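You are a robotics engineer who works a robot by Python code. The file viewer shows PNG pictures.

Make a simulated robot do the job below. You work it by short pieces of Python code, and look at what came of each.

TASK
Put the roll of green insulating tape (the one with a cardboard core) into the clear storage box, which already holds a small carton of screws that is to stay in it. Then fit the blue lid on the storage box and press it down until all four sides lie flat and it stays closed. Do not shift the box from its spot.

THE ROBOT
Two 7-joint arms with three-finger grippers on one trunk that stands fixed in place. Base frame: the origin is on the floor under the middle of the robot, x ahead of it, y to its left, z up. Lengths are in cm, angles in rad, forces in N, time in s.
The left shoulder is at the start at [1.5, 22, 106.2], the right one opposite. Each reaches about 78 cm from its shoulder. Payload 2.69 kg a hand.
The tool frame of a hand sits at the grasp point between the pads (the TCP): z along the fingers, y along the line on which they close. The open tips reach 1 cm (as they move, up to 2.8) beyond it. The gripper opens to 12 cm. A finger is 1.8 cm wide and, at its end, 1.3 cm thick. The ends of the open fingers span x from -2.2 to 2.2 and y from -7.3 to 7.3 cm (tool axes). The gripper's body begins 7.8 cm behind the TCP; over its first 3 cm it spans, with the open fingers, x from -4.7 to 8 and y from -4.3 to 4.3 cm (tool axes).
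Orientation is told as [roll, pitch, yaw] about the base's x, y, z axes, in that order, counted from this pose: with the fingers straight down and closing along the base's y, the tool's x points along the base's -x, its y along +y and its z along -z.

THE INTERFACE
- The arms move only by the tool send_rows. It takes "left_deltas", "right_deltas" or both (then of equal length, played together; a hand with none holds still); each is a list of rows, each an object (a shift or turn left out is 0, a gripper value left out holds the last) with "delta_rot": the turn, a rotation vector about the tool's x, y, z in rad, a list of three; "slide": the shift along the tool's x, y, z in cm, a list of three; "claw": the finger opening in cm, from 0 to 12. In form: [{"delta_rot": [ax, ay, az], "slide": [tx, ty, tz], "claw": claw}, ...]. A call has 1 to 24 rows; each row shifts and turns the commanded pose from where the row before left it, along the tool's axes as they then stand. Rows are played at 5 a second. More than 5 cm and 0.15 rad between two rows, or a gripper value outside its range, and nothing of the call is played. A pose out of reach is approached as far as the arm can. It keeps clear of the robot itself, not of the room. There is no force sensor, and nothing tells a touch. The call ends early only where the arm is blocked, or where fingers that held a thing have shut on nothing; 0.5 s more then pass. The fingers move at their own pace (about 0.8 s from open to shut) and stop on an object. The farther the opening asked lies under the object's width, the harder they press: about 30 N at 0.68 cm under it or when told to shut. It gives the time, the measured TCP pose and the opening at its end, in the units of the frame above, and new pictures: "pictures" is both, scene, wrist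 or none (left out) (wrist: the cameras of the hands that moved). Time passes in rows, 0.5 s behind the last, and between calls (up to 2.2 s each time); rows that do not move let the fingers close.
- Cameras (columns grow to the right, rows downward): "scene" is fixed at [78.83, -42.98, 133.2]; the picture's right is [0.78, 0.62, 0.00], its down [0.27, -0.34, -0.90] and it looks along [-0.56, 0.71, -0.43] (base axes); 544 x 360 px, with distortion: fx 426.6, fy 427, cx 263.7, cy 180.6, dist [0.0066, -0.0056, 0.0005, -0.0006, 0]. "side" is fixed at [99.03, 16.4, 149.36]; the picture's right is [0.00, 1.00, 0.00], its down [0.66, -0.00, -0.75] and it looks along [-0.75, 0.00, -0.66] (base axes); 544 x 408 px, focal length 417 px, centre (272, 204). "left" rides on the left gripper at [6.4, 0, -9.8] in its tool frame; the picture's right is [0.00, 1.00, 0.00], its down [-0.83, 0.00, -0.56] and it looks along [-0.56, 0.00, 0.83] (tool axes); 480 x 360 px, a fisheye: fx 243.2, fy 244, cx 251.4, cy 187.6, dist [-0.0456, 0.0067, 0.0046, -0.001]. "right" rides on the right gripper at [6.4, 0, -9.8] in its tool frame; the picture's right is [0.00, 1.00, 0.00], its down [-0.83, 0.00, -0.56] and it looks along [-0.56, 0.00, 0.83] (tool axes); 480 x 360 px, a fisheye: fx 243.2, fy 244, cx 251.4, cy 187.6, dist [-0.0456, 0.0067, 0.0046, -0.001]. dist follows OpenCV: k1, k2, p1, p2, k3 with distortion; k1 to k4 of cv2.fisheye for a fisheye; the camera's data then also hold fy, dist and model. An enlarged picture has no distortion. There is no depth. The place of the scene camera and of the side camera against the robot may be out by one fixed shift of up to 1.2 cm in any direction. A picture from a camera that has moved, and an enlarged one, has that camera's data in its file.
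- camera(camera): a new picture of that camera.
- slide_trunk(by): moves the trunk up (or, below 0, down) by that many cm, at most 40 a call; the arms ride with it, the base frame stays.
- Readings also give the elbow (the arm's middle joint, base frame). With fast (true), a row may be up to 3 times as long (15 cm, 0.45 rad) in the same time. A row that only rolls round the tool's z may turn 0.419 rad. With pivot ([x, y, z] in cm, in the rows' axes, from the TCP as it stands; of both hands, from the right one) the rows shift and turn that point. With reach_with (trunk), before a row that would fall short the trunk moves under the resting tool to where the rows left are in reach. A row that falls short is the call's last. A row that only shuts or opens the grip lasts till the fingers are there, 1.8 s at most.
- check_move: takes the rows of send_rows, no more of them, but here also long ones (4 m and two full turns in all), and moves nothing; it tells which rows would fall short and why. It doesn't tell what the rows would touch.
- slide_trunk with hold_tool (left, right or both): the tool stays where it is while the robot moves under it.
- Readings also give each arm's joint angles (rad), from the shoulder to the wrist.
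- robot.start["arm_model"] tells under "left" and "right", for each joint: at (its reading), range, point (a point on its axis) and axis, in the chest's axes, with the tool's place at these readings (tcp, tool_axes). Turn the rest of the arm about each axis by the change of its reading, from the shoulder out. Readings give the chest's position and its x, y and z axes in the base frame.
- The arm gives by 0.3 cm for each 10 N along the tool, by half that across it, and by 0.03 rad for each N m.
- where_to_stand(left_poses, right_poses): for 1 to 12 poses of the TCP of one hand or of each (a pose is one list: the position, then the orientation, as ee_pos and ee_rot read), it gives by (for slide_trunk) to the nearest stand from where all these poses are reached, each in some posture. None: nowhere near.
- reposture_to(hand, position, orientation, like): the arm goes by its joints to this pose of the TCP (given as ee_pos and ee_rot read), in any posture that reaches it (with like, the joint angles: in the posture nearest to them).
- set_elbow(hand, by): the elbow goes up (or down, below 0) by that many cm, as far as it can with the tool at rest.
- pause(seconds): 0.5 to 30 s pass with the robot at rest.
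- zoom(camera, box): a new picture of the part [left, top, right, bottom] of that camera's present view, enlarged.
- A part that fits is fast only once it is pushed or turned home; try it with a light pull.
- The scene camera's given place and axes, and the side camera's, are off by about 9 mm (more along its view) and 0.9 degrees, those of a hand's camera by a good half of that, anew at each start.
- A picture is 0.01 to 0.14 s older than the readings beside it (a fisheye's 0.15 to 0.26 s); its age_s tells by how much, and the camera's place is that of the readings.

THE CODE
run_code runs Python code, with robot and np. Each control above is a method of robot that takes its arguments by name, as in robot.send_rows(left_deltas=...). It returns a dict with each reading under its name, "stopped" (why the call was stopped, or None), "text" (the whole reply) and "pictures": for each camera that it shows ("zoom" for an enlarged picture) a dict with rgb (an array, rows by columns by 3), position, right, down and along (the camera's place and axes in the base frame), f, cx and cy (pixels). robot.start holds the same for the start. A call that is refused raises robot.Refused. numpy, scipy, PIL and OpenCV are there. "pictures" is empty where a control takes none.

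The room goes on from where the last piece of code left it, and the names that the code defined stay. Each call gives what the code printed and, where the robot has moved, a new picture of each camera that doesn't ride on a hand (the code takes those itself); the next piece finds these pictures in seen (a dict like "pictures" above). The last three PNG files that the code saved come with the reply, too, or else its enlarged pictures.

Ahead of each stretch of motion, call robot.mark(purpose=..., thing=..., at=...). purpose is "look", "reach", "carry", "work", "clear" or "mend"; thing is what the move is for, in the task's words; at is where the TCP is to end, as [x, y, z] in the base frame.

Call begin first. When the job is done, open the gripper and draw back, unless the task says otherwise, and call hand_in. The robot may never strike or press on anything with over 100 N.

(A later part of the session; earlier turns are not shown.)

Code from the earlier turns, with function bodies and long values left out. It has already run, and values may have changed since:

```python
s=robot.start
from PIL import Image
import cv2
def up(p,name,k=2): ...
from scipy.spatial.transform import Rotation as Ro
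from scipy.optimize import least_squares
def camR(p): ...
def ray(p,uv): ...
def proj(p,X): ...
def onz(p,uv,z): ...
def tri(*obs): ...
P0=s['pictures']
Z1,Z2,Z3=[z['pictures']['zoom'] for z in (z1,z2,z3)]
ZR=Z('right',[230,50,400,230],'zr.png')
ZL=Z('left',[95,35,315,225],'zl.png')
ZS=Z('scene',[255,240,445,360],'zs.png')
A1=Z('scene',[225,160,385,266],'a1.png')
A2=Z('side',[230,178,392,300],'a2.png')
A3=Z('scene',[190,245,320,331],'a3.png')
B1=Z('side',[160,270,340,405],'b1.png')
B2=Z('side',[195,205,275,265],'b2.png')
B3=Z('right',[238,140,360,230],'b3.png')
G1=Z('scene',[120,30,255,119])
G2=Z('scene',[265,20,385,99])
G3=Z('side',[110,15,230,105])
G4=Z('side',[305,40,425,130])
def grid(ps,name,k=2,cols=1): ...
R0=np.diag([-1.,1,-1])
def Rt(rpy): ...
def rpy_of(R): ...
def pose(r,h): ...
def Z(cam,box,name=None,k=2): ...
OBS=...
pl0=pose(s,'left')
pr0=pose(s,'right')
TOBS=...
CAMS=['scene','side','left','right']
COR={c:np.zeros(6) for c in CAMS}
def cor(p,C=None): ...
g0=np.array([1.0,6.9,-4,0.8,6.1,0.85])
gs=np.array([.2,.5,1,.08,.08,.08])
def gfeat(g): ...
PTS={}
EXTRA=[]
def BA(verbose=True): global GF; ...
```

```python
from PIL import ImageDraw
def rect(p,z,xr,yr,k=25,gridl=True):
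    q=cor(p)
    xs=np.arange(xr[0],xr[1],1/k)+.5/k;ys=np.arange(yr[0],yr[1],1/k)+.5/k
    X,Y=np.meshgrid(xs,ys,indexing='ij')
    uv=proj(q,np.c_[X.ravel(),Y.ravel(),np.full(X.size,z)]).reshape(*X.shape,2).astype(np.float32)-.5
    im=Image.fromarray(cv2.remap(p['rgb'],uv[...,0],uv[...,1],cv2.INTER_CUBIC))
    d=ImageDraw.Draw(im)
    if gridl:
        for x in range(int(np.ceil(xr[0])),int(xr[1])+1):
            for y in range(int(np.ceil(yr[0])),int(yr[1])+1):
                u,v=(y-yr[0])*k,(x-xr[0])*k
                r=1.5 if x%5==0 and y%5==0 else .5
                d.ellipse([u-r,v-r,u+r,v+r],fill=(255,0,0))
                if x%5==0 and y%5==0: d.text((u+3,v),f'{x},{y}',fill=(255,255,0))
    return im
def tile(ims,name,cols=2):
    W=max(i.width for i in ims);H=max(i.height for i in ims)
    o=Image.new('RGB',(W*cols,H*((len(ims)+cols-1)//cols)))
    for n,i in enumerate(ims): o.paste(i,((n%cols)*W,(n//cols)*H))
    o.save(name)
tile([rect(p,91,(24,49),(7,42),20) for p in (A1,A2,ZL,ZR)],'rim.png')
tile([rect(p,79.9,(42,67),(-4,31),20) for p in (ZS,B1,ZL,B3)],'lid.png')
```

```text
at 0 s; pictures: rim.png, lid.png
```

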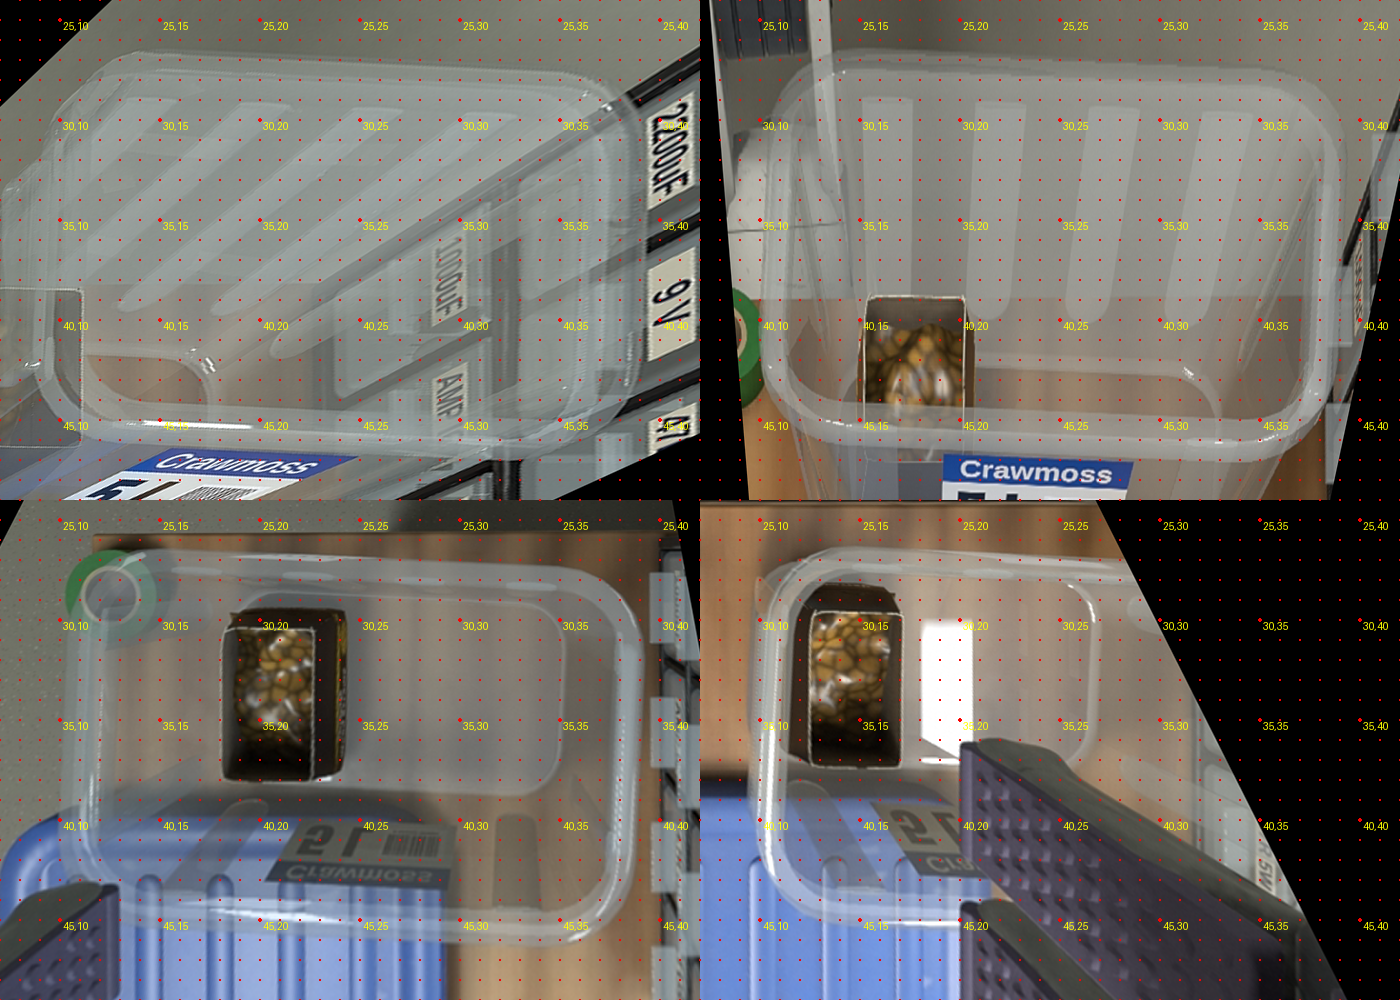

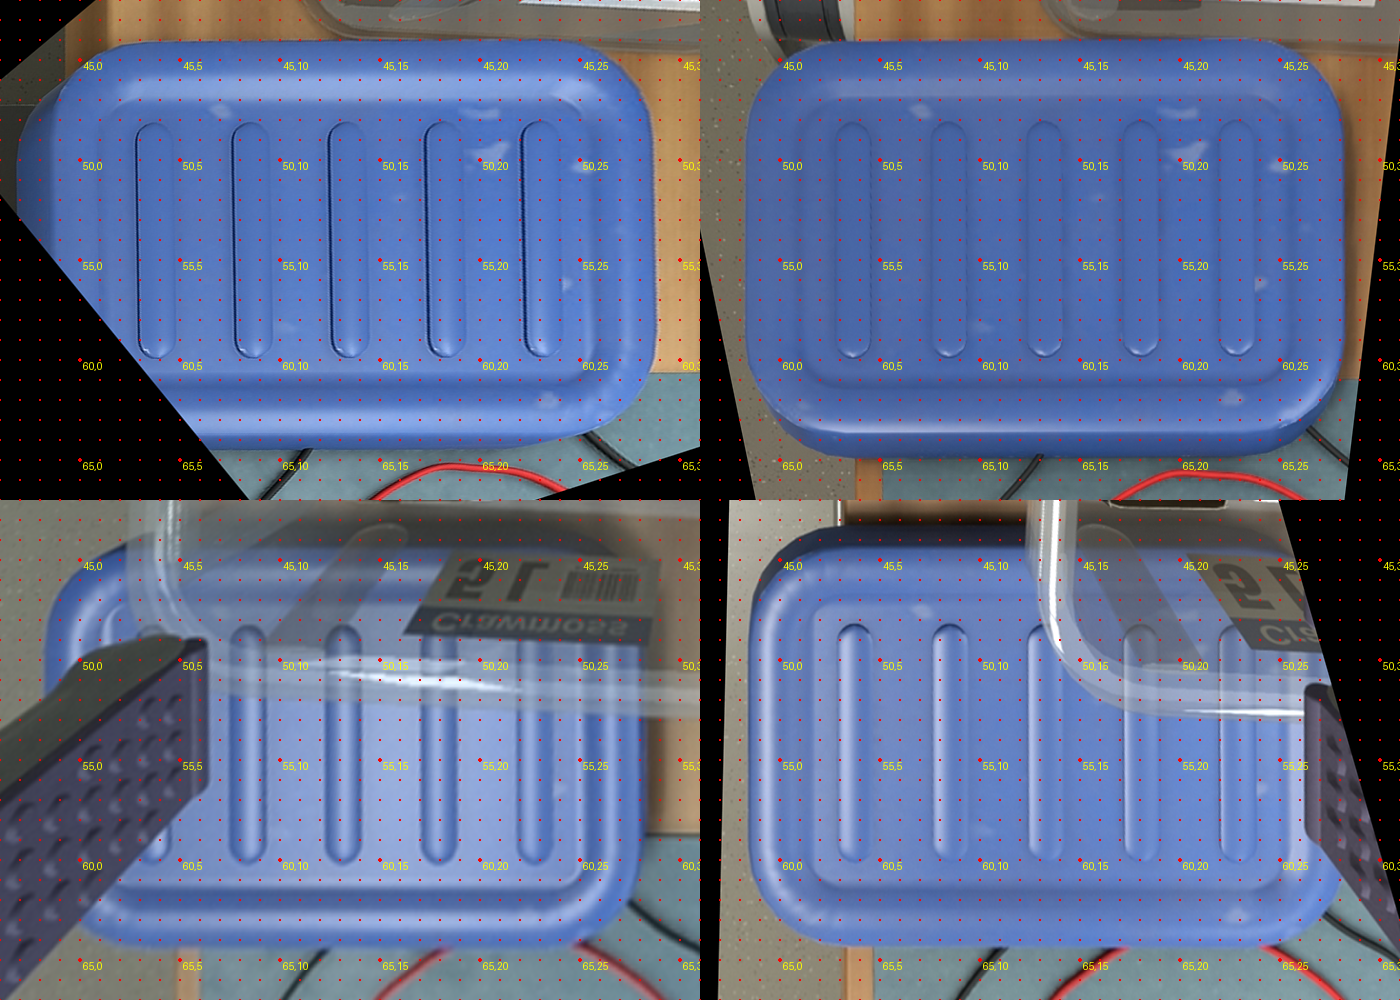

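```python
def rr(cx,cy,yaw,a,b,r,z,n=12):
    P=[]
    for sx,sy,t0 in((1,1,0),(-1,1,np.pi/2),(-1,-1,np.pi),(1,-1,1.5*np.pi)):
        for t in np.linspace(t0,t0+np.pi/2,n): P.append([sx*(a-r)+r*np.cos(t),sy*(b-r)+r*np.sin(t)])
    P=np.array(P);c,s_=np.cos(yaw),np.sin(yaw);P=P@np.array([[c,s_],[-s_,c]])+[cx,cy]
    return np.c_[P,np.full(len(P),z)]
def overlay(p,curves,name=None,k=2,pts=()):
    im=Image.fromarray(p['rgb']).resize((p['rgb'].shape[1]*k,p['rgb'].shape[0]*k),Image.LANCZOS);d=ImageDraw.Draw(im);q=cor(p)
    cols=[(255,0,0),(255,255,0),(0,255,0),(255,0,255),(0,255,255)]
    for i,C in enumerate(curves):
        C=np.vstack([C,C[:1]]);D=np.vstack([np.linspace(a,b,max(2,int(np.linalg.norm(a-b)/.35)+1),endpoint=False) for a,b in zip(C[:-1],C[1:])])
        D=D[(D-q['position'])@q['along']>.5]
        for u,v in proj(q,D)*k: d.ellipse([u-.7,v-.7,u+.7,v+.7],fill=cols[i%5])
    for X in pts:
        u,v=proj(q,X)*k;d.line([u-5,v,u+5,v],fill=(255,0,0));d.line([u,v-5,u,v+5],fill=(255,0,0))
    if name: im.save(name)
    return im
def hull_dist(q,X,uvs):
    H=cv2.convexHull((proj(q,X)*2).astype(np.float32))
    H=H.reshape(-1,2).astype(float)
    from scipy.spatial import ConvexHull
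    E=ConvexHull(proj(q,X)*2).equations
    sc=np.linalg.norm((X.mean(0)-q['position'])@q['along'])/q['f']/2
    return (np.array(uvs)@E[:,:2].T+E[:,2]).max(1)*sc
def rimmodel(v):
    cx,cy,yaw,a,b,r,zt,h=v;e=.45
    return np.vstack([rr(cx,cy,yaw,a-e+e*np.sin(t),b-e+e*np.sin(t),r-e+e*np.sin(t),zt-e+e*np.cos(t)) for t in np.linspace(0,np.pi/2,5)]+[rr(cx,cy,yaw,a,b,r,zt-h)])
SIL=[(A2,[(250,58),(400,63),(700,73),(820,77),(60,250),(44,370),(1018,270),(1040,380),(960,115),(110,92),(780,533),(870,534),(280,513)]),
(ZL,[(300,254),(550,271),(700,281),(887,450),(864,620),(500,715),(720,727),(188,500),(222,610),(850,312),(815,710)]),
(ZR,[(600,278),(700,284),(900,296),(500,752),(368,500),(360,715)]),
(A1,[(200,245),(400,145),(500,96),(85,312),(570,74),(1017,235)])]
def f(v): return np.concatenate([hull_dist(cor(p),rimmodel(v),u) for p,u in SIL])
o=least_squares(f,[36.2,24.6,-.045,9.5,14.5,4.5,91.2,1.],loss='soft_l1',f_scale=.08);BOX=o.x;print('box',BOX,f(BOX))
cv=[rr(*BOX[:6],BOX[6]-.45),rr(*BOX[:6],BOX[6]-BOX[7])]
tile([overlay(p,cv) for p in (A1,A2,ZL,ZR)],'ov.png')
def lidmodel(v):
    cx,cy,yaw,a,b,r,zt,h,e=v
    return np.vstack([rr(cx,cy,yaw,a-e+e*np.sin(t),b-e+e*np.sin(t),r-e+e*np.sin(t),zt-e+e*np.cos(t)) for t in np.linspace(0,np.pi/2,5)]+[rr(cx,cy,yaw,a,b,r,zt-h)])
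def bluesil(p,step=12,ex=()):
    im=cv2.resize(p['rgb'],None,fx=2,fy=2,interpolation=cv2.INTER_CUBIC).astype(float)
    m=((im[...,2]-im[...,1])/(im[...,2]+10)>.18).astype(np.uint8)
    m=cv2.morphologyEx(m,cv2.MORPH_OPEN,np.ones((5,5)))
    c=max(cv2.findContours(m,cv2.RETR_EXTERNAL,cv2.CHAIN_APPROX_NONE)[0],key=cv2.contourArea).reshape(-1,2)[::step]+.5
    k=(c[:,0]>3)&(c[:,1]>3)&(c[:,0]<m.shape[1]-3)&(c[:,1]<m.shape[0]-3)
    for l,t,r,b in ex: k&=~((c[:,0]>l)&(c[:,0]<r)&(c[:,1]>t)&(c[:,1]<b))
    return c[k]
LS=[(ZS,bluesil(ZS)),(B1,bluesil(B1)),(B3,bluesil(B3,ex=[(490,0,960,680)]))]
def f(v): return np.concatenate([hull_dist(cor(p),lidmodel(v),u) for p,u in LS])
o=least_squares(f,[54,13.2,0,9.9,14.9,5,80.55,2.6,.6],loss='soft_l1',f_scale=.05);LID=o.x;print('lid',LID,np.std(f(LID)))
cv=[rr(*LID[:6],LID[6]-LID[8]),rr(*LID[:6],LID[6]-LID[7])]
tile([overlay(p,cv) for p in (ZS,B1,ZL,B3)],'ov2.png')
def Rz(a): return Ro.from_euler('z',a).as_matrix()
def Rx(a): return Ro.from_euler('x',a).as_matrix()
def Ry(a): return Ro.from_euler('y',a).as_matrix()
Rtape=Rx(.2)@Rz(np.pi/2)@R0
def PP(t,R): return [float(x) for x in list(t)+list(rpy_of(R))]
print(robot.where_to_stand(left_poses=[PP([29.5,5.4,81.1],Rtape),PP([36.3,29,81.5],Rtape),PP([33,17,97],Rtape)])['text'])
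for yw in (0,-.2,-.35,-.5):
    Rl=Rz(yw)@Rx(np.pi/2)@R0
    print(yw,robot.where_to_stand(right_poses=[PP([54,-1,79.3],Rl),PP([54,-7,79.3],Rl),PP([56.5,-2,95],Rl),PP([35.6,10,94],Rl)])['text'])
```

```text
box [36.355 24.632 -0.049  9.425 14.522  4.466 91.207  1.33 ] [ 0.011  0.018  0.031  0.037 -0.058 -0.172 -0.035 -0.084  0.098 -0.03   0.004 -0.077  0.017  0.026  0.001 -0.006 -0.001  0.242 -0.058  0.043 -0.01   0.069
 -0.06   0.026 -0.018  0.001  0.038 -0.042  0.339  0.064 -0.024  0.008 -0.004 -0.046 -0.071  0.035]
lid [54.148 13.292  0.002  9.823 14.855  4.883 80.286  2.282 -0.02 ] 0.07460514355493922
by: 0.0
0 by: -20.0
-0.2 by: -20.0
-0.35 by: -10.0
-0.5 by: -10.0
at 0 s; pictures: scene, side
```

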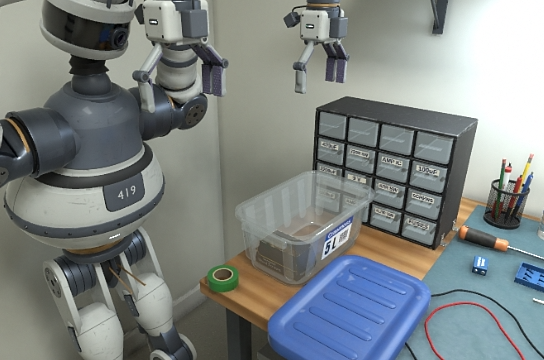

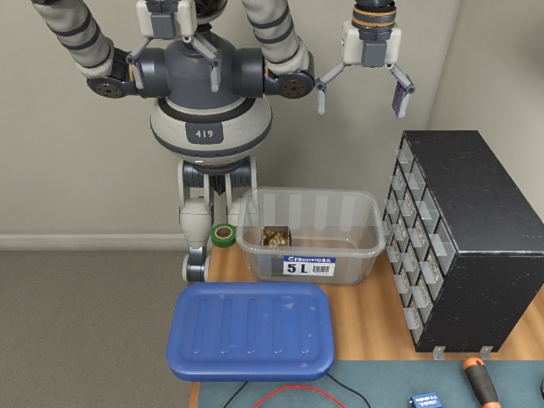

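View /workdir/runs/start0/ov.png

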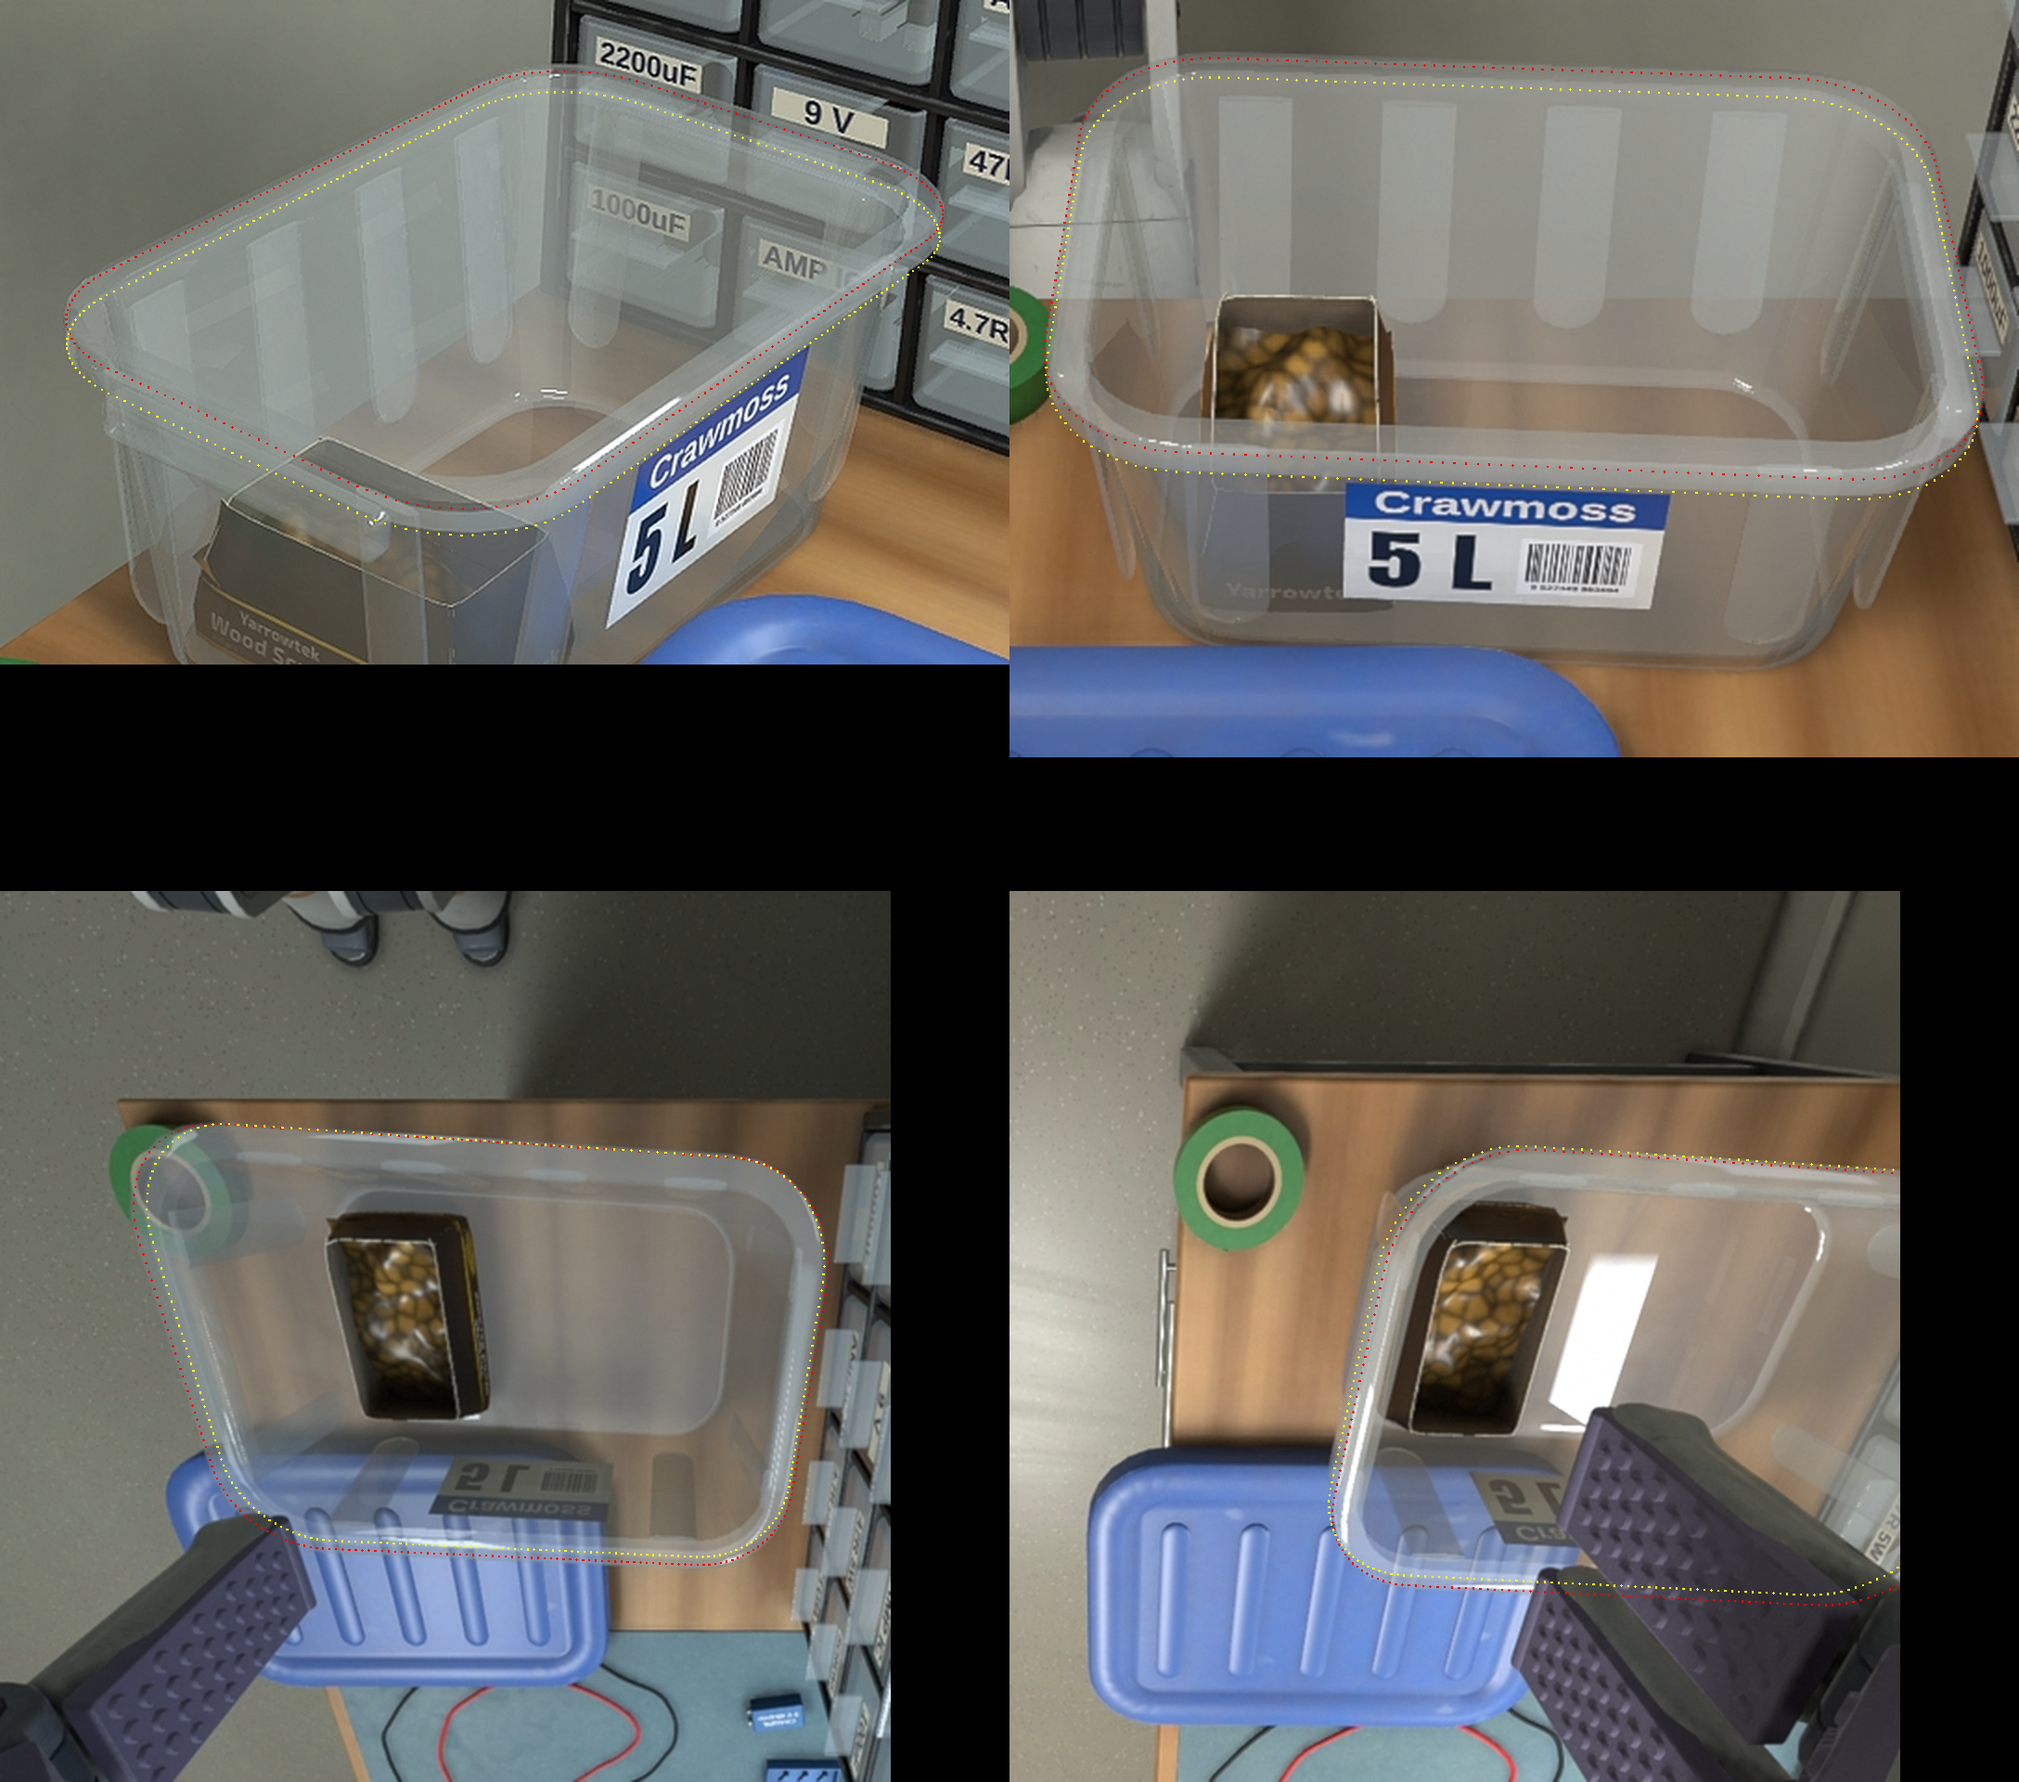

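View /workdir/runs/start0/ov2.png

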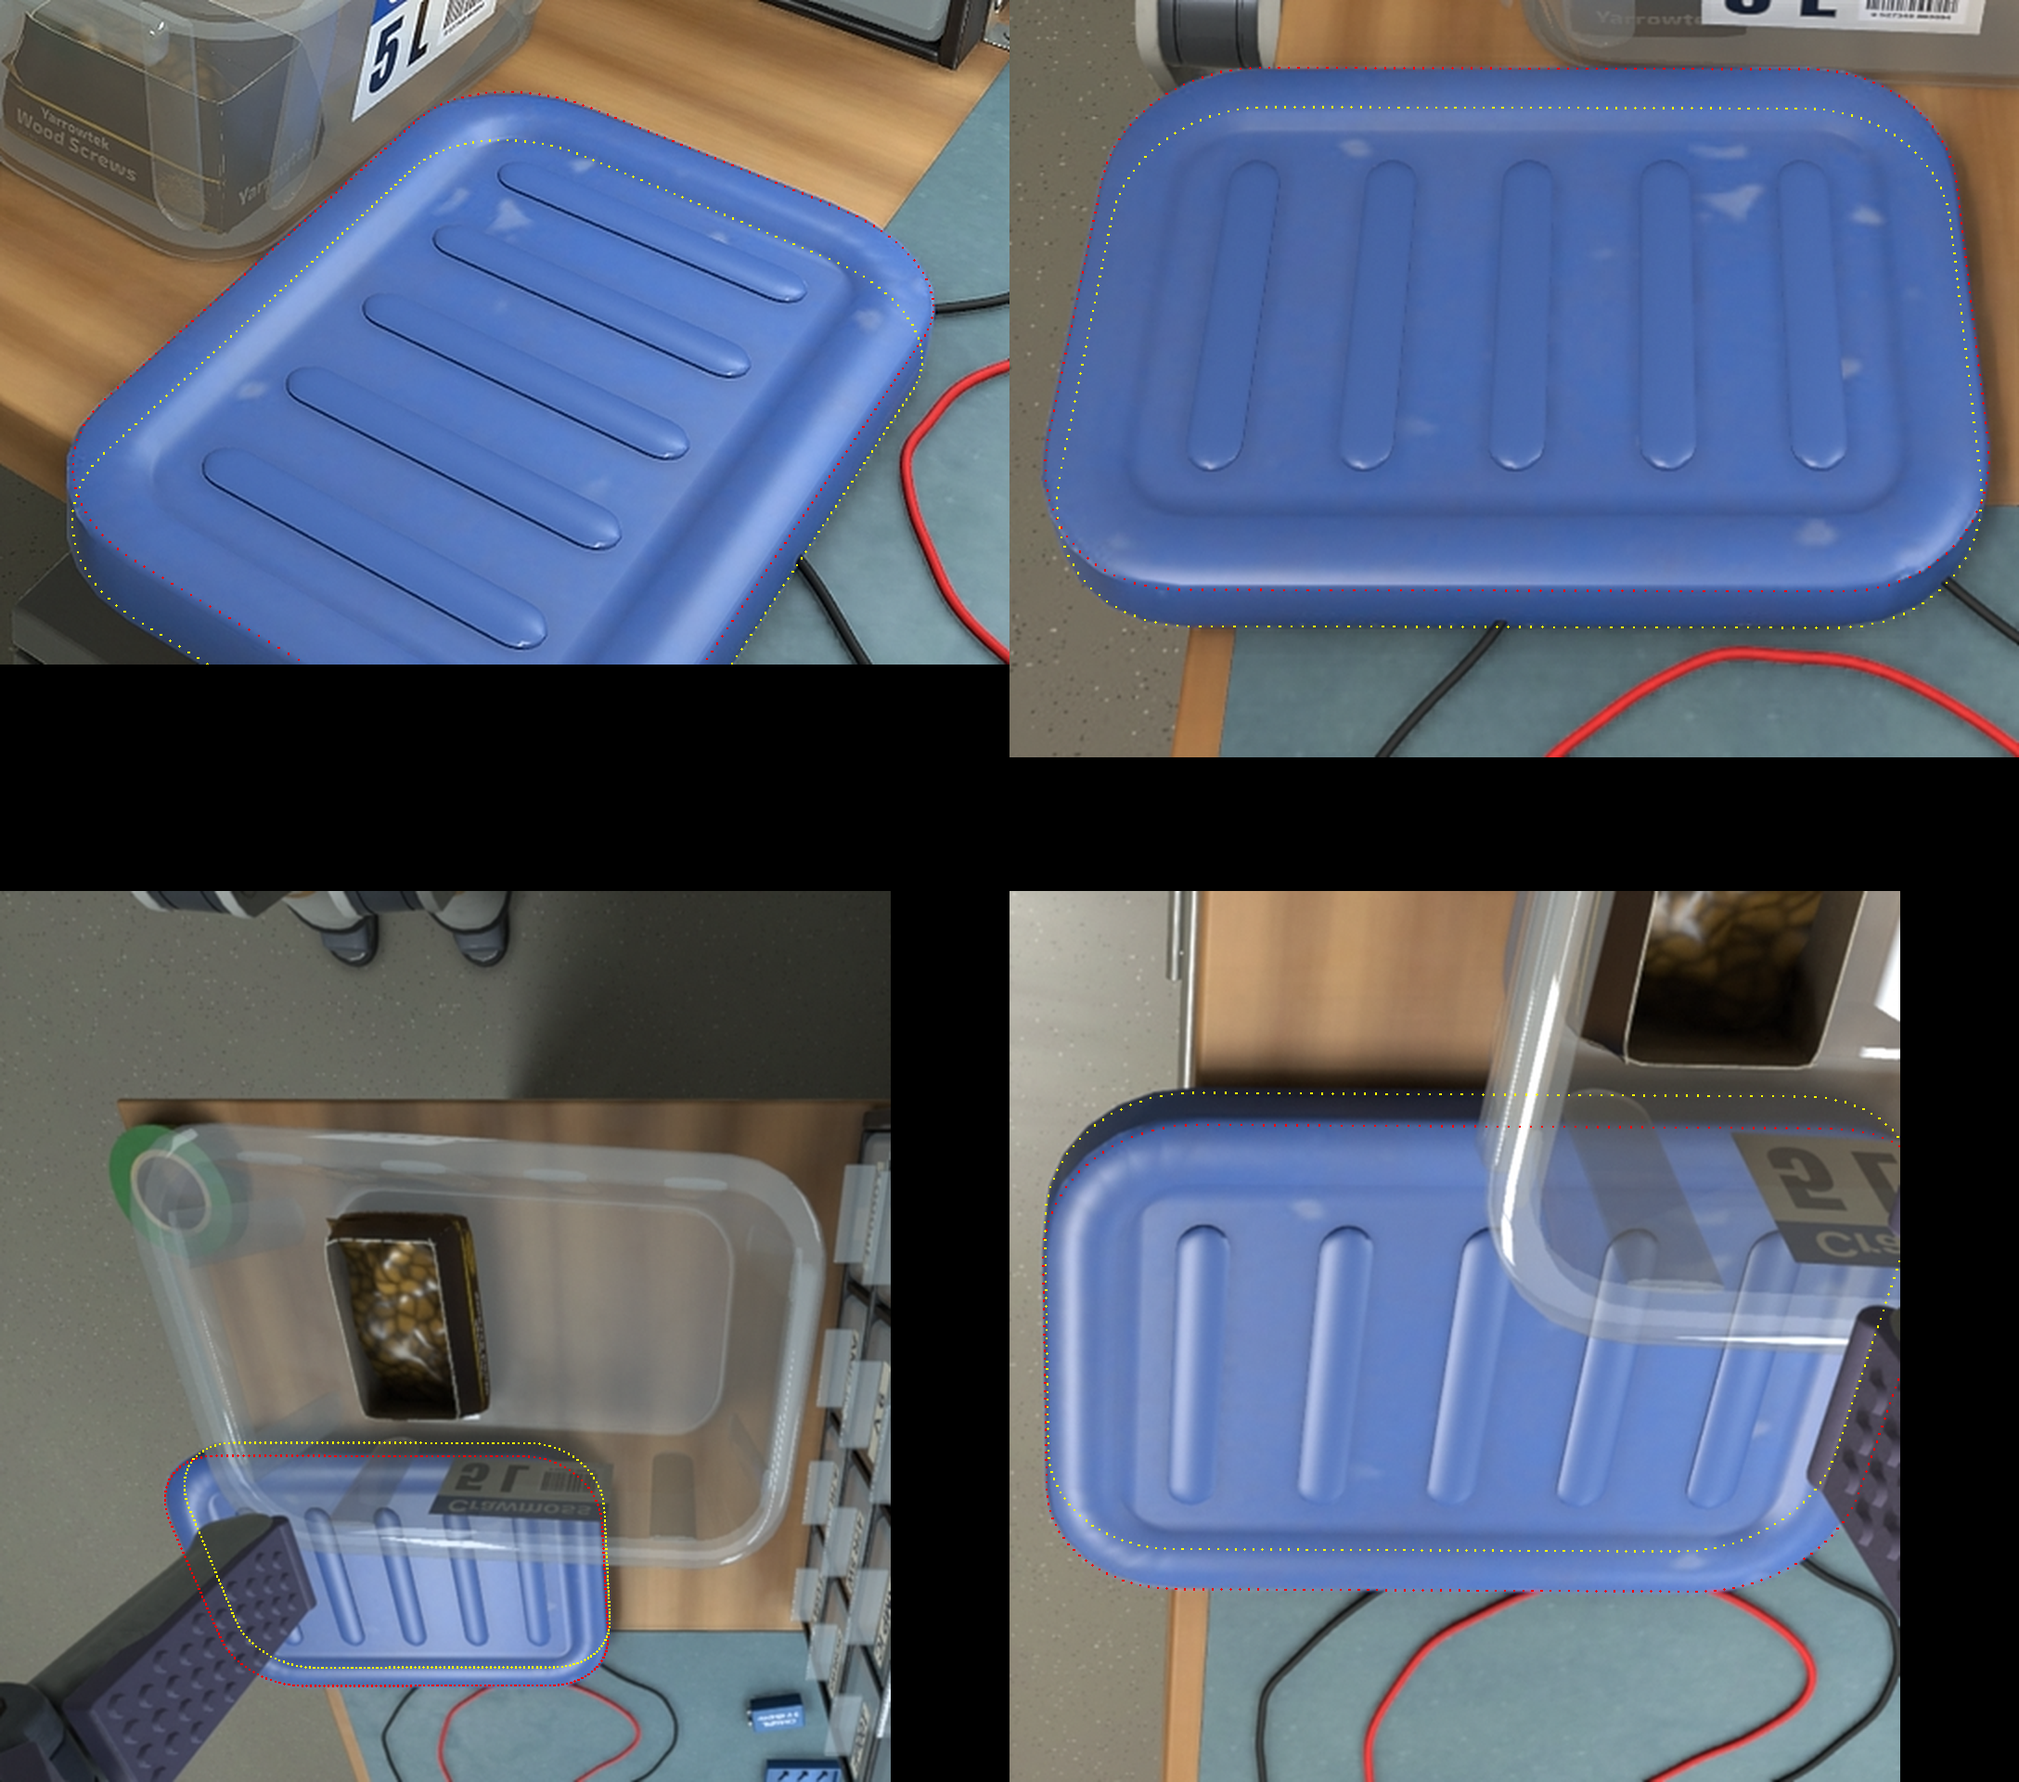

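```python
from scipy.spatial.transform import Slerp
from scipy.interpolate import PchipInterpolator
CMD={'left':(pl0[0].copy(),R0.copy()),'right':(pr0[0].copy(),R0.copy())}
def path(start,wps,n=None,step=3.5,rot=.12,ease=True):
    T=np.array([start[0]]+[w[0] for w in wps],float);Rs=Ro.from_matrix(np.array([start[1]]+[w[1] for w in wps]))
    c=np.r_[0,np.cumsum([max(np.linalg.norm(T[i+1]-T[i])/step,(Rs[i].inv()*Rs[i+1]).magnitude()/rot,1e-3) for i in range(len(T)-1)])]
    if n is None: n=int(np.ceil(c[-1]))+(1 if ease else 0)
    w=np.ones(n)
    if ease and n>2: w[0]=.6;w[-1]=.45
    u=np.clip(np.cumsum(w)/w.sum()*c[-1],0,c[-1])
    return list(zip(PchipInterpolator(c,T)(u),Slerp(c,Rs)(u).as_matrix()))
def rows(start,ps,claw=None):
    t,R=start;o=[]
    for i,(t2,R2) in enumerate(ps):
        r={'slide':[float(x) for x in R.T@(np.array(t2)-t)],'delta_rot':[float(x) for x in Ro.from_matrix(R.T@R2).as_rotvec()]}
        c=claw[i] if isinstance(claw,(list,np.ndarray)) else claw
        if c is not None: r['claw']=float(c)
        o.append(r);t,R=np.array(t2),R2
    return o
def chk(**k):
    return robot.check_move(**{h+'_deltas':rows(CMD[h],ps) for h,ps in k.items()})['text']
def show(r):
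    print('t',r.get('t'),'stopped',r['stopped'])
    for h in('left','right'):
        if h+'_ee_pos' in r:
            t,R=pose(r,h);print(h,t,'err',t-CMD[h][0],'rot err',Ro.from_matrix(R@CMD[h][1].T).as_rotvec(),'w',r[h+'_grip_width'],'q',r[h+'_joint angles'],'elbow',r[h+'_elbow'])
    print('chest',r.get('chest position'),r.get('chest axes',[0])[0])
def go(left=None,right=None,lc=None,rc=None,**kw):
    global LAST
    a={}
    if left is not None: a['left_deltas']=rows(CMD['left'],left,lc)
    if right is not None: a['right_deltas']=rows(CMD['right'],right,rc)
    r=robot.send_rows(**a,**kw);LAST=r
    if left is not None: CMD['left']=(np.array(left[-1][0],float),left[-1][1])
    if right is not None: CMD['right']=(np.array(right[-1][0],float),right[-1][1])
    show(r)
    if r['stopped']: print(r['text'])
    return r
print('cabinet top corners',tri((cor(P0['scene']),(316.5,108.5)),(cor(P0['side']),(404,131))),tri((cor(P0['scene']),(457,137)),(cor(P0['side']),(457,253))))
print('tape dia',np.linalg.norm(onz(cor(A3),(72.5,126),79.78)-onz(cor(A3),(203.5,119),79.78)),onz(cor(ZR),[(89,156),(159,155),(124,118),(121,194)],79.78))
zt=Rtape[:,2]
Tg=np.array([29.48,5.82,79.1])-zt*2.1
print(Tg)
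Rlid=Rz(-.25)@Rx(np.pi/2)@R0
Lp=path(CMD['left'],[([31,12,106],Rx(.15)@Rz(1.1)@R0),(Tg-zt*14,Rtape),(Tg-zt*7,Rtape)],n=18)
Rp=path(CMD['right'],[([36,-14,109],Rz(-.1)@Rx(.6)@R0),([46,-15,94],Rlid)],n=18)
print(chk(left=Lp,right=Rp))
print(chk(left=Lp+[(Tg,Rtape),(Tg-zt*16,Rtape),([36.5,27,97],Rtape),([36.5,28.5,81.5],Rtape)],right=Rp+[Rp[-1]]*4))
print(chk(right=Rp+[([54,-1,79.3],Rlid)]))
```

```text
cabinet top corners (array([ 25.71 ,  43.207, 104.648]), [0.04, 0.04]) (array([ 58.331,  42.943, 104.708]), [0.02, 0.02])
tape dia 6.161261052227708 [[29.486  2.824 79.78 ]
 [29.351  9.009 79.78 ]
 [26.481  5.668 79.78 ]
 [32.695  5.92  79.78 ]]
[29.48   5.403 81.158]
left hand would fall short: row 2, 3, 4, 5, 6, 7, 8, 9, 10, 11, 12, 13, 14, 15, 16 (row 2: joint 1, 2 at its end (1 is at the shoulder); short by 1.9 cm and 0.105 rad; the last pose is in reach with the trunk moved by -20.0 cm; with reach_with the robot looks for a place from which the rows are in reach)
left hand would fall short: row 2, 3, 4, 5, 6, 7, 8, 9, 10, 11, 12, 13, 14, 15, 16, 17, 18, 19, 20, 21, 22 (row 2: joint 1, 2 at its end (1 is at the shoulder); short by 1.9 cm and 0.105 rad; another posture of the arm reaches the last pose; with reach_with the robot looks for a place from which the rows are in reach)
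every row is in reach
at 0 s; pictures: scene, side
```

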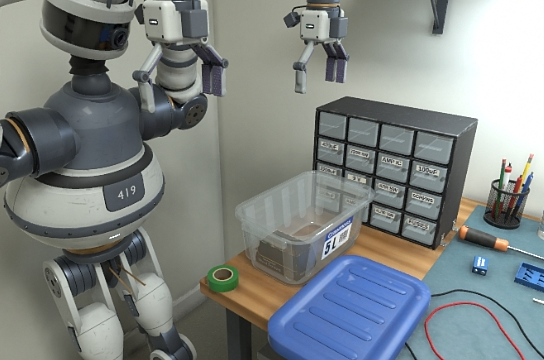

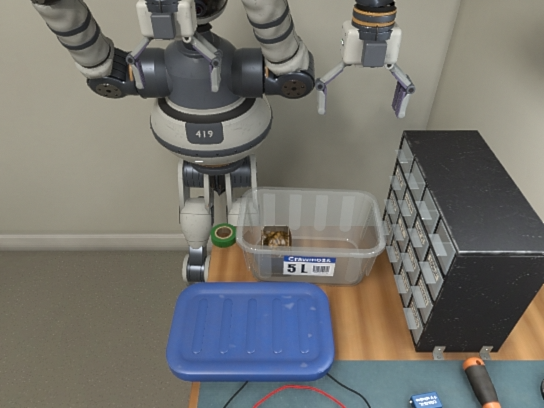

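```python
AM=s['arm_model']
def chestof(r): return np.array(r['chest position']),np.array(r['chest axes']).T
CH=chestof(s)
def fk(h,q,ch=None):
    ch=ch or CH;m=AM[h];R=np.eye(3);t=np.zeros(3);J=[]
    for i in range(7):
        p=np.array(m['point'][i]);Ri=Ro.from_rotvec(np.array(m['axis'][i])*(q[i]-m['at'][i])).as_matrix()
        J.append(ch[0]+ch[1]@(R@p+t));t=t+R@(p-Ri@p);R=R@Ri
    return ch[0]+ch[1]@(R@m['tcp']+t),ch[1]@R@np.array(m['tool_axes']).T,np.array(J)
def ik(h,t,R,q0,ch=None,w=.3):
    rg=np.array(AM[h]['range']);q0=np.clip(q0,rg[:,0]+1e-3,rg[:,1]-1e-3)
    def f(q):
        a,b,_=fk(h,q,ch);return np.r_[a-t,30*Ro.from_matrix(b@R.T).as_rotvec(),w*(q-q0)]
    o=least_squares(f,q0,bounds=(rg[:,0],rg[:,1]));return o.x,np.linalg.norm(o.fun[:6])
print(fk('left',s['left_joint angles']))
pre=[(Tg-zt*14,Rtape),(Tg-zt*7,Rtape)]
rest=[(Tg,Rtape),(Tg-zt*16,Rtape),([36.5,27,97],Rtape),([36.5,28.5,81.5],Rtape),([36.5,27,97],Rtape)]
print('right tape',chk(right=pre+rest))
for lp in ([33,42,114],[36,44,114],[45,40,114],[25,42,114]):
    print(lp,chk(left=[(lp,R0)]*7,right=pre+rest))
for mid in ([38,30,103],[42,28,104],[36,30,100]):
    print(mid,chk(left=[(mid,Rz(.4)@R0),([32,12,99],Rx(.15)@Rz(1.2)@R0)]+pre+rest,right=[Rp[9]]+[Rp[-1]]*8))
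```

```text
(array([ 32.837,  32.016, 113.718]), array([[-1.   ,  0.001, -0.001],
       [ 0.001,  1.   ,  0.001],
       [ 0.001,  0.001, -1.   ]]), array([[  1.539,  15.34 , 106.217],
       [  1.539,  21.94 , 106.217],
       [  4.671,  18.714, 113.707],
       [ 13.851,  13.289, 131.306],
       [ 20.585,  18.51 , 134.373],
       [ 32.86 ,  31.984, 135.75 ],
       [ 32.857,  31.997, 130.257]]))
right tape right hand would fall short: row 5, 6, 7 (row 5: the arm would meet the robot's body; short by 6.6 cm and 0.0 rad; no clear posture reaches the last pose from here; it does with the tool turned by [0.524, 0.0, 0.0] rad about the base axes; with reach_with the robot looks for a place from which the rows are in reach)
[33, 42, 114] right hand would fall short: row 5, 6, 7 (row 5: the arm would meet the robot's body; short by 6.6 cm and 0.0 rad; no clear posture reaches the last pose from here; it does with the tool turned by [0.524, 0.0, 0.0] rad about the base axes; with reach_with the robot looks for a place from which the rows are in reach)
[36, 44, 114] right hand would fall short: row 5, 6, 7 (row 5: the arm would meet the robot's body; short by 6.6 cm and 0.0 rad; no clear posture reaches the last pose from here; it does with the tool turned by [0.524, 0.0, 0.0] rad about the base axes; with reach_with the robot looks for a place from which the rows are in reach)
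[45, 40, 114] right hand would fall short: row 5, 6, 7 (row 5: the arm would meet the robot's body; short by 6.6 cm and 0.0 rad; no clear posture reaches the last pose from here; it does with the tool turned by [0.524, 0.0, 0.0] rad about the base axes; with reach_with the robot looks for a place from which the rows are in reach)
[25, 42, 114] right hand would fall short: row 5, 6, 7 (row 5: the arm would meet the robot's body; short by 6.6 cm and 0.0 rad; no clear posture reaches the last pose from here; it does with the tool turned by [0.524, 0.0, 0.0] rad about the base axes; with reach_with the robot looks for a place from which the rows are in reach)
[38, 30, 103] left hand would fall short: row 2, 3, 4, 5, 6, 7, 8, 9 (row 2: the arm would meet the robot's body; short by 15.4 cm and 0.646 rad; another posture of the arm reaches the last pose; with reach_with the robot looks for a place from which the rows are in reach)
[42, 28, 104] left hand would fall short: row 2, 3, 4, 5, 6, 7, 8, 9 (row 2: the arm would meet the robot's body; short by 13.7 cm and 0.576 rad; another posture of the arm reaches the last pose; with reach_with the robot looks for a place from which the rows are in reach)
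[36, 30, 100] left hand would fall short: row 2, 3, 4, 5, 6, 7, 8, 9 (row 2: joint 1, 2 at its end (1 is at the shoulder); short by 15.4 cm and 0.681 rad; another posture of the arm reaches the last pose; with reach_with the robot looks for a place from which the rows are in reach)
at 0 s; pictures: scene, side
```

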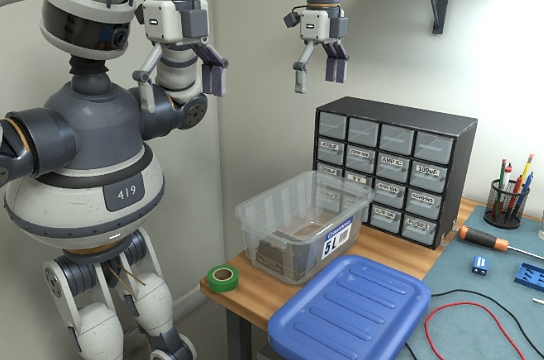

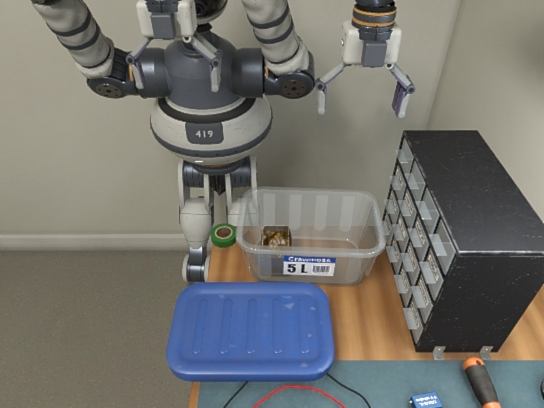

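```python
ql0=np.array(s['left_joint angles']);qr0=np.array(s['right_joint angles'])
Tpre=Tg-zt*17
print(Tpre,rpy_of(Rtape))
sols=[]
rng=np.random.default_rng(0);rg=np.array(AM['left']['range'])
for i in range(80):
    q,e=ik('left',Tpre,Rtape,rng.uniform(rg[:,0],rg[:,1]),w=.02)
    if e<.05: sols.append(q)
sols=sorted(sols,key=lambda q:np.linalg.norm(q-ql0))
for q in sols[:16]: print(q,fk('left',q)[2][3],round(np.linalg.norm(q-ql0),2))
q=sols[2]
for u in np.linspace(0,1,9):
    t,R,J=fk('left',ql0+(q-ql0)*u);print(t,R[:,2],J[3],J[5])
```

```text
[29.48   2.025 97.819] [ 0.    -0.2    1.571]
[ 2.967 -0.143  0.778  1.799 -0.337 -1.143  2.525] [ 13.921  15.827 132.007] 3.92
[ 2.967 -0.143  0.778  1.799 -0.337 -1.143  2.525] [ 13.921  15.827 132.007] 3.92
[ 2.967 -0.143  0.778  1.799 -0.337 -1.143  2.525] [ 13.921  15.827 132.007] 3.92
[ 2.967 -0.143  0.778  1.799 -0.337 -1.143  2.525] [ 13.921  15.827 132.007] 3.92
[ 2.967 -0.143  0.778  1.799 -0.337 -1.143  2.525] [ 13.921  15.827 132.007] 3.92
[ 2.967 -0.143  0.778  1.799 -0.337 -1.143  2.525] [ 13.921  15.827 132.007] 3.92
[ 2.967 -0.143  0.778  1.799 -0.337 -1.143  2.525] [ 13.921  15.827 132.007] 3.92
[ 2.967 -0.143  0.778  1.799 -0.337 -1.143  2.525] [ 13.921  15.827 132.007] 3.92
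[ 2.941 -0.117  0.807  1.799 -0.382 -1.156  2.565] [ 14.598  16.506 131.825] 3.98
[ 2.967 -0.144  0.778  1.799  2.805  1.142 -0.617] [ 13.921  15.813 132.004] 4.0
[ 2.852 -0.041  0.902  1.799  2.622  1.211 -0.454] [ 16.798  18.547 130.945] 4.03
[ 2.84  -0.032  0.914  1.799  2.605  1.219 -0.44 ] [ 17.072  18.786 130.805] 4.03
[ 2.894 -0.075  0.857  1.799 -0.457 -1.184  2.632] [ 15.766  17.626 131.412] 4.07
[ 2.739  0.038  1.022  1.799  2.474  1.294 -0.325] [ 19.364  20.646 129.378] 4.1
[ 2.733  0.042  1.028  1.799  2.467  1.299 -0.319] [ 19.495  20.745 129.281] 4.1
[ 2.877 -0.061  0.875  1.799 -0.483 -1.195  2.654] [ 16.178  18.005 131.238] 4.11
[ 32.837  32.016 113.718] [-0.001  0.001 -1.   ] [ 13.851  13.289 131.306] [ 32.86   31.984 135.75 ]
[ 33.477  29.731 109.756] [-0.124  0.011 -0.992] [ 14.244  13.731 131.258] [ 36.201  29.49  131.618]
[ 33.775  27.004 106.302] [-0.218  0.048 -0.975] [ 14.536  14.091 131.224] [ 38.577  25.955 127.779]
[ 33.811  23.879 103.386] [-0.275  0.104 -0.956] [ 14.717  14.388 131.22 ] [ 39.871  21.597 124.445]
[ 33.629  20.356 101.022] [-0.29   0.167 -0.942] [ 14.783  14.646 131.262] [ 40.015  16.685 121.786]
[33.216 16.41  99.23 ] [-0.262  0.222 -0.939] [ 14.731  14.891 131.359] [ 38.99   11.521 119.923]
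[32.491 12.016 98.052] [-0.197  0.254 -0.947] [ 14.565  15.152 131.516] [ 36.827   6.421 118.916]
[31.309  7.191 97.553] [-0.105  0.249 -0.963] [ 14.291  15.455 131.734] [ 33.612   1.702 118.766]
[29.48   2.025 97.819] [-0.     0.199 -0.98 ] [ 13.921  15.827 132.007] [ 29.472  -2.344 119.414]
at 0 s; pictures: none, as the robot has not moved
```

```python
from scipy.spatial import cKDTree
def dens(C,st=.4):
    C=np.vstack([C,C[:1]]);return np.vstack([np.linspace(a,b,max(1,int(np.linalg.norm(a-b)/st)+1),endpoint=False) for a,b in zip(C[:-1],C[1:])])
def boxcloud():
    cx,cy,yw,a,b,r,zt_,h=BOX;P=[]
    for d in(0,.5,1,1.5):
        for z in(zt_,zt_-.7,zt_-1.4): P.append(dens(rr(cx,cy,yw,a-d,b-d,r-d,z)))
    for z in np.arange(78,90,.5):
        d=1.1+(90-z)*.112;P.append(dens(rr(cx,cy,yw,a-d,b-d,3.2,z)))
    for z in np.arange(78,84,.48): P.append(dens(rr(35.9,17.85,0,5.2,3.1,.3,z)))
    return np.vstack(P)
TREE=cKDTree(boxcloud())
def bx(l,h,st=.6):
    g=np.stack(np.meshgrid(*[np.linspace(a,b,max(2,int((b-a)/st)+1)) for a,b in zip(l,h)]),-1).reshape(-1,3)
    return g[(np.isclose(g,l)|np.isclose(g,h)).any(1)]
def ext(w): return 2.8-(5.8-np.sqrt(5.8**2-(w/2+1.29-3.1)**2))
def hand(w):
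    e=ext(w);k=e-5.12
    return np.vstack([bx([-4.7,-4.3,-20],[8,4.3,-7.8]),bx([-.9,-w/2-1.3,k],[.9,-w/2,e]),bx([-2.2,w/2,k],[2.2,w/2+1.3,e]),bx([-1,-w/2-2.1,k-2],[1,-w/2,k+2]),bx([-2.3,w/2,k-2],[2.3,w/2+2.1,k+2])])
def clear(t,R,w): return round(float(TREE.query(hand(w)@R.T+t)[0].min()),2)
TAPE=np.array([29.48,5.84,79.1])
for yw in(1.0,1.2,1.4,1.57):
  for tl in (.15,.2,.25):
    R=Rz(yw)@Ry(-tl)@R0;t=TAPE-R[:,2]*2.1
    R2=Rz(1.52)@Ry(-tl)@R0;t2=np.array([36.6,29.,79.4])-R2[:,2]*2.1
    print(yw,tl,[clear(t-R[:,2]*d,R,9) for d in(0,4,8,12,16)],[clear(t2+[0,0,d],R2,8) for d in(0,4,8,12,16)])
Rtape=Rz(1.3)@Ry(-.2)@R0;zt=Rtape[:,2];Tg=TAPE-zt*2.1
Rput=Rz(1.52)@Ry(-.2)@R0;Tput=np.array([36.6,29.,79.4])-Rput[:,2]*2.1
Tpre=Tg-zt*16
for qs in ([2.7,.1,1.05,1.8,-.7,-1.3,2.5],[2.45,.25,1.25,1.8,-.95,-1.55,2.7]):
    q,e=ik('left',Tpre,Rtape,np.array(qs),w=.05);print(q,e,fk('left',q)[2][3])
    jp=[fk('left',ql0+(q-ql0)*u)[:2] for u in np.linspace(0,1,15)[1:]]
    rest=[(Tg,Rtape),(Tpre,Rtape),(Tput+[0,0,15],Rput),(Tput,Rput),(Tput+[0,0,24],Rput)]
    Rp=path(CMD['right'],[([36,-14,109],Rz(-.1)@Rx(.6)@R0),([46,-15,94],Rlid)],n=14)
    print(chk(left=jp+rest,right=Rp+[Rp[-1]]*5))
```

```text
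1.0 0.15 [0.76, 2.69, 3.29, 3.54, 5.76] [1.3, 1.75, 1.8, 2.59, 4.47]
1.0 0.2 [1.25, 3.19, 3.78, 4.15, 6.33] [1.31, 1.75, 1.8, 2.6, 4.38]
1.0 0.25 [1.78, 3.75, 4.26, 4.75, 6.93] [1.3, 1.75, 1.8, 2.6, 4.3]
1.2 0.15 [1.29, 2.99, 4.18, 4.43, 6.41] [1.3, 1.75, 1.8, 2.59, 4.47]
1.2 0.2 [1.8, 3.57, 4.65, 5.01, 7.01] [1.31, 1.75, 1.8, 2.6, 4.38]
1.2 0.25 [2.33, 4.17, 5.09, 5.59, 7.63] [1.3, 1.75, 1.8, 2.6, 4.3]
1.4 0.15 [1.5, 3.13, 5.05, 5.29, 7.07] [1.3, 1.75, 1.8, 2.59, 4.47]
1.4 0.2 [2.01, 3.72, 5.49, 5.84, 7.67] [1.31, 1.75, 1.8, 2.6, 4.38]
1.4 0.25 [2.54, 4.34, 5.9, 6.39, 8.29] [1.3, 1.75, 1.8, 2.6, 4.3]
1.57 0.15 [1.23, 2.96, 4.94, 5.2, 6.94] [1.3, 1.75, 1.8, 2.59, 4.47]
1.57 0.2 [1.74, 3.52, 5.45, 5.8, 7.57] [1.31, 1.75, 1.8, 2.6, 4.38]
1.57 0.25 [2.28, 4.13, 5.92, 6.4, 8.2] [1.3, 1.75, 1.8, 2.6, 4.3]
[ 2.76   0.057  1.039  1.903 -0.726 -1.223  2.631] 3.5795546356668165e-05 [ 18.85   21.18  129.788]
left hand would fall short: row 9 (row 9: the arm would meet the robot's body; short by 1.6 cm and 0.07 rad; another posture of the arm reaches the last pose; with reach_with the robot looks for a place from which the rows are in reach)
[ 2.494  0.17   1.298  1.903 -0.974 -1.455  2.839] 3.5310520839404794e-05 [ 23.949  24.196 124.886]
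left hand would fall short: row 11 (row 11: the arm would meet the robot's body; short by 2.6 cm and 0.157 rad; another posture of the arm reaches the last pose; with reach_with the robot looks for a place from which the rows are in reach)
at 0 s; pictures: scene, side
```

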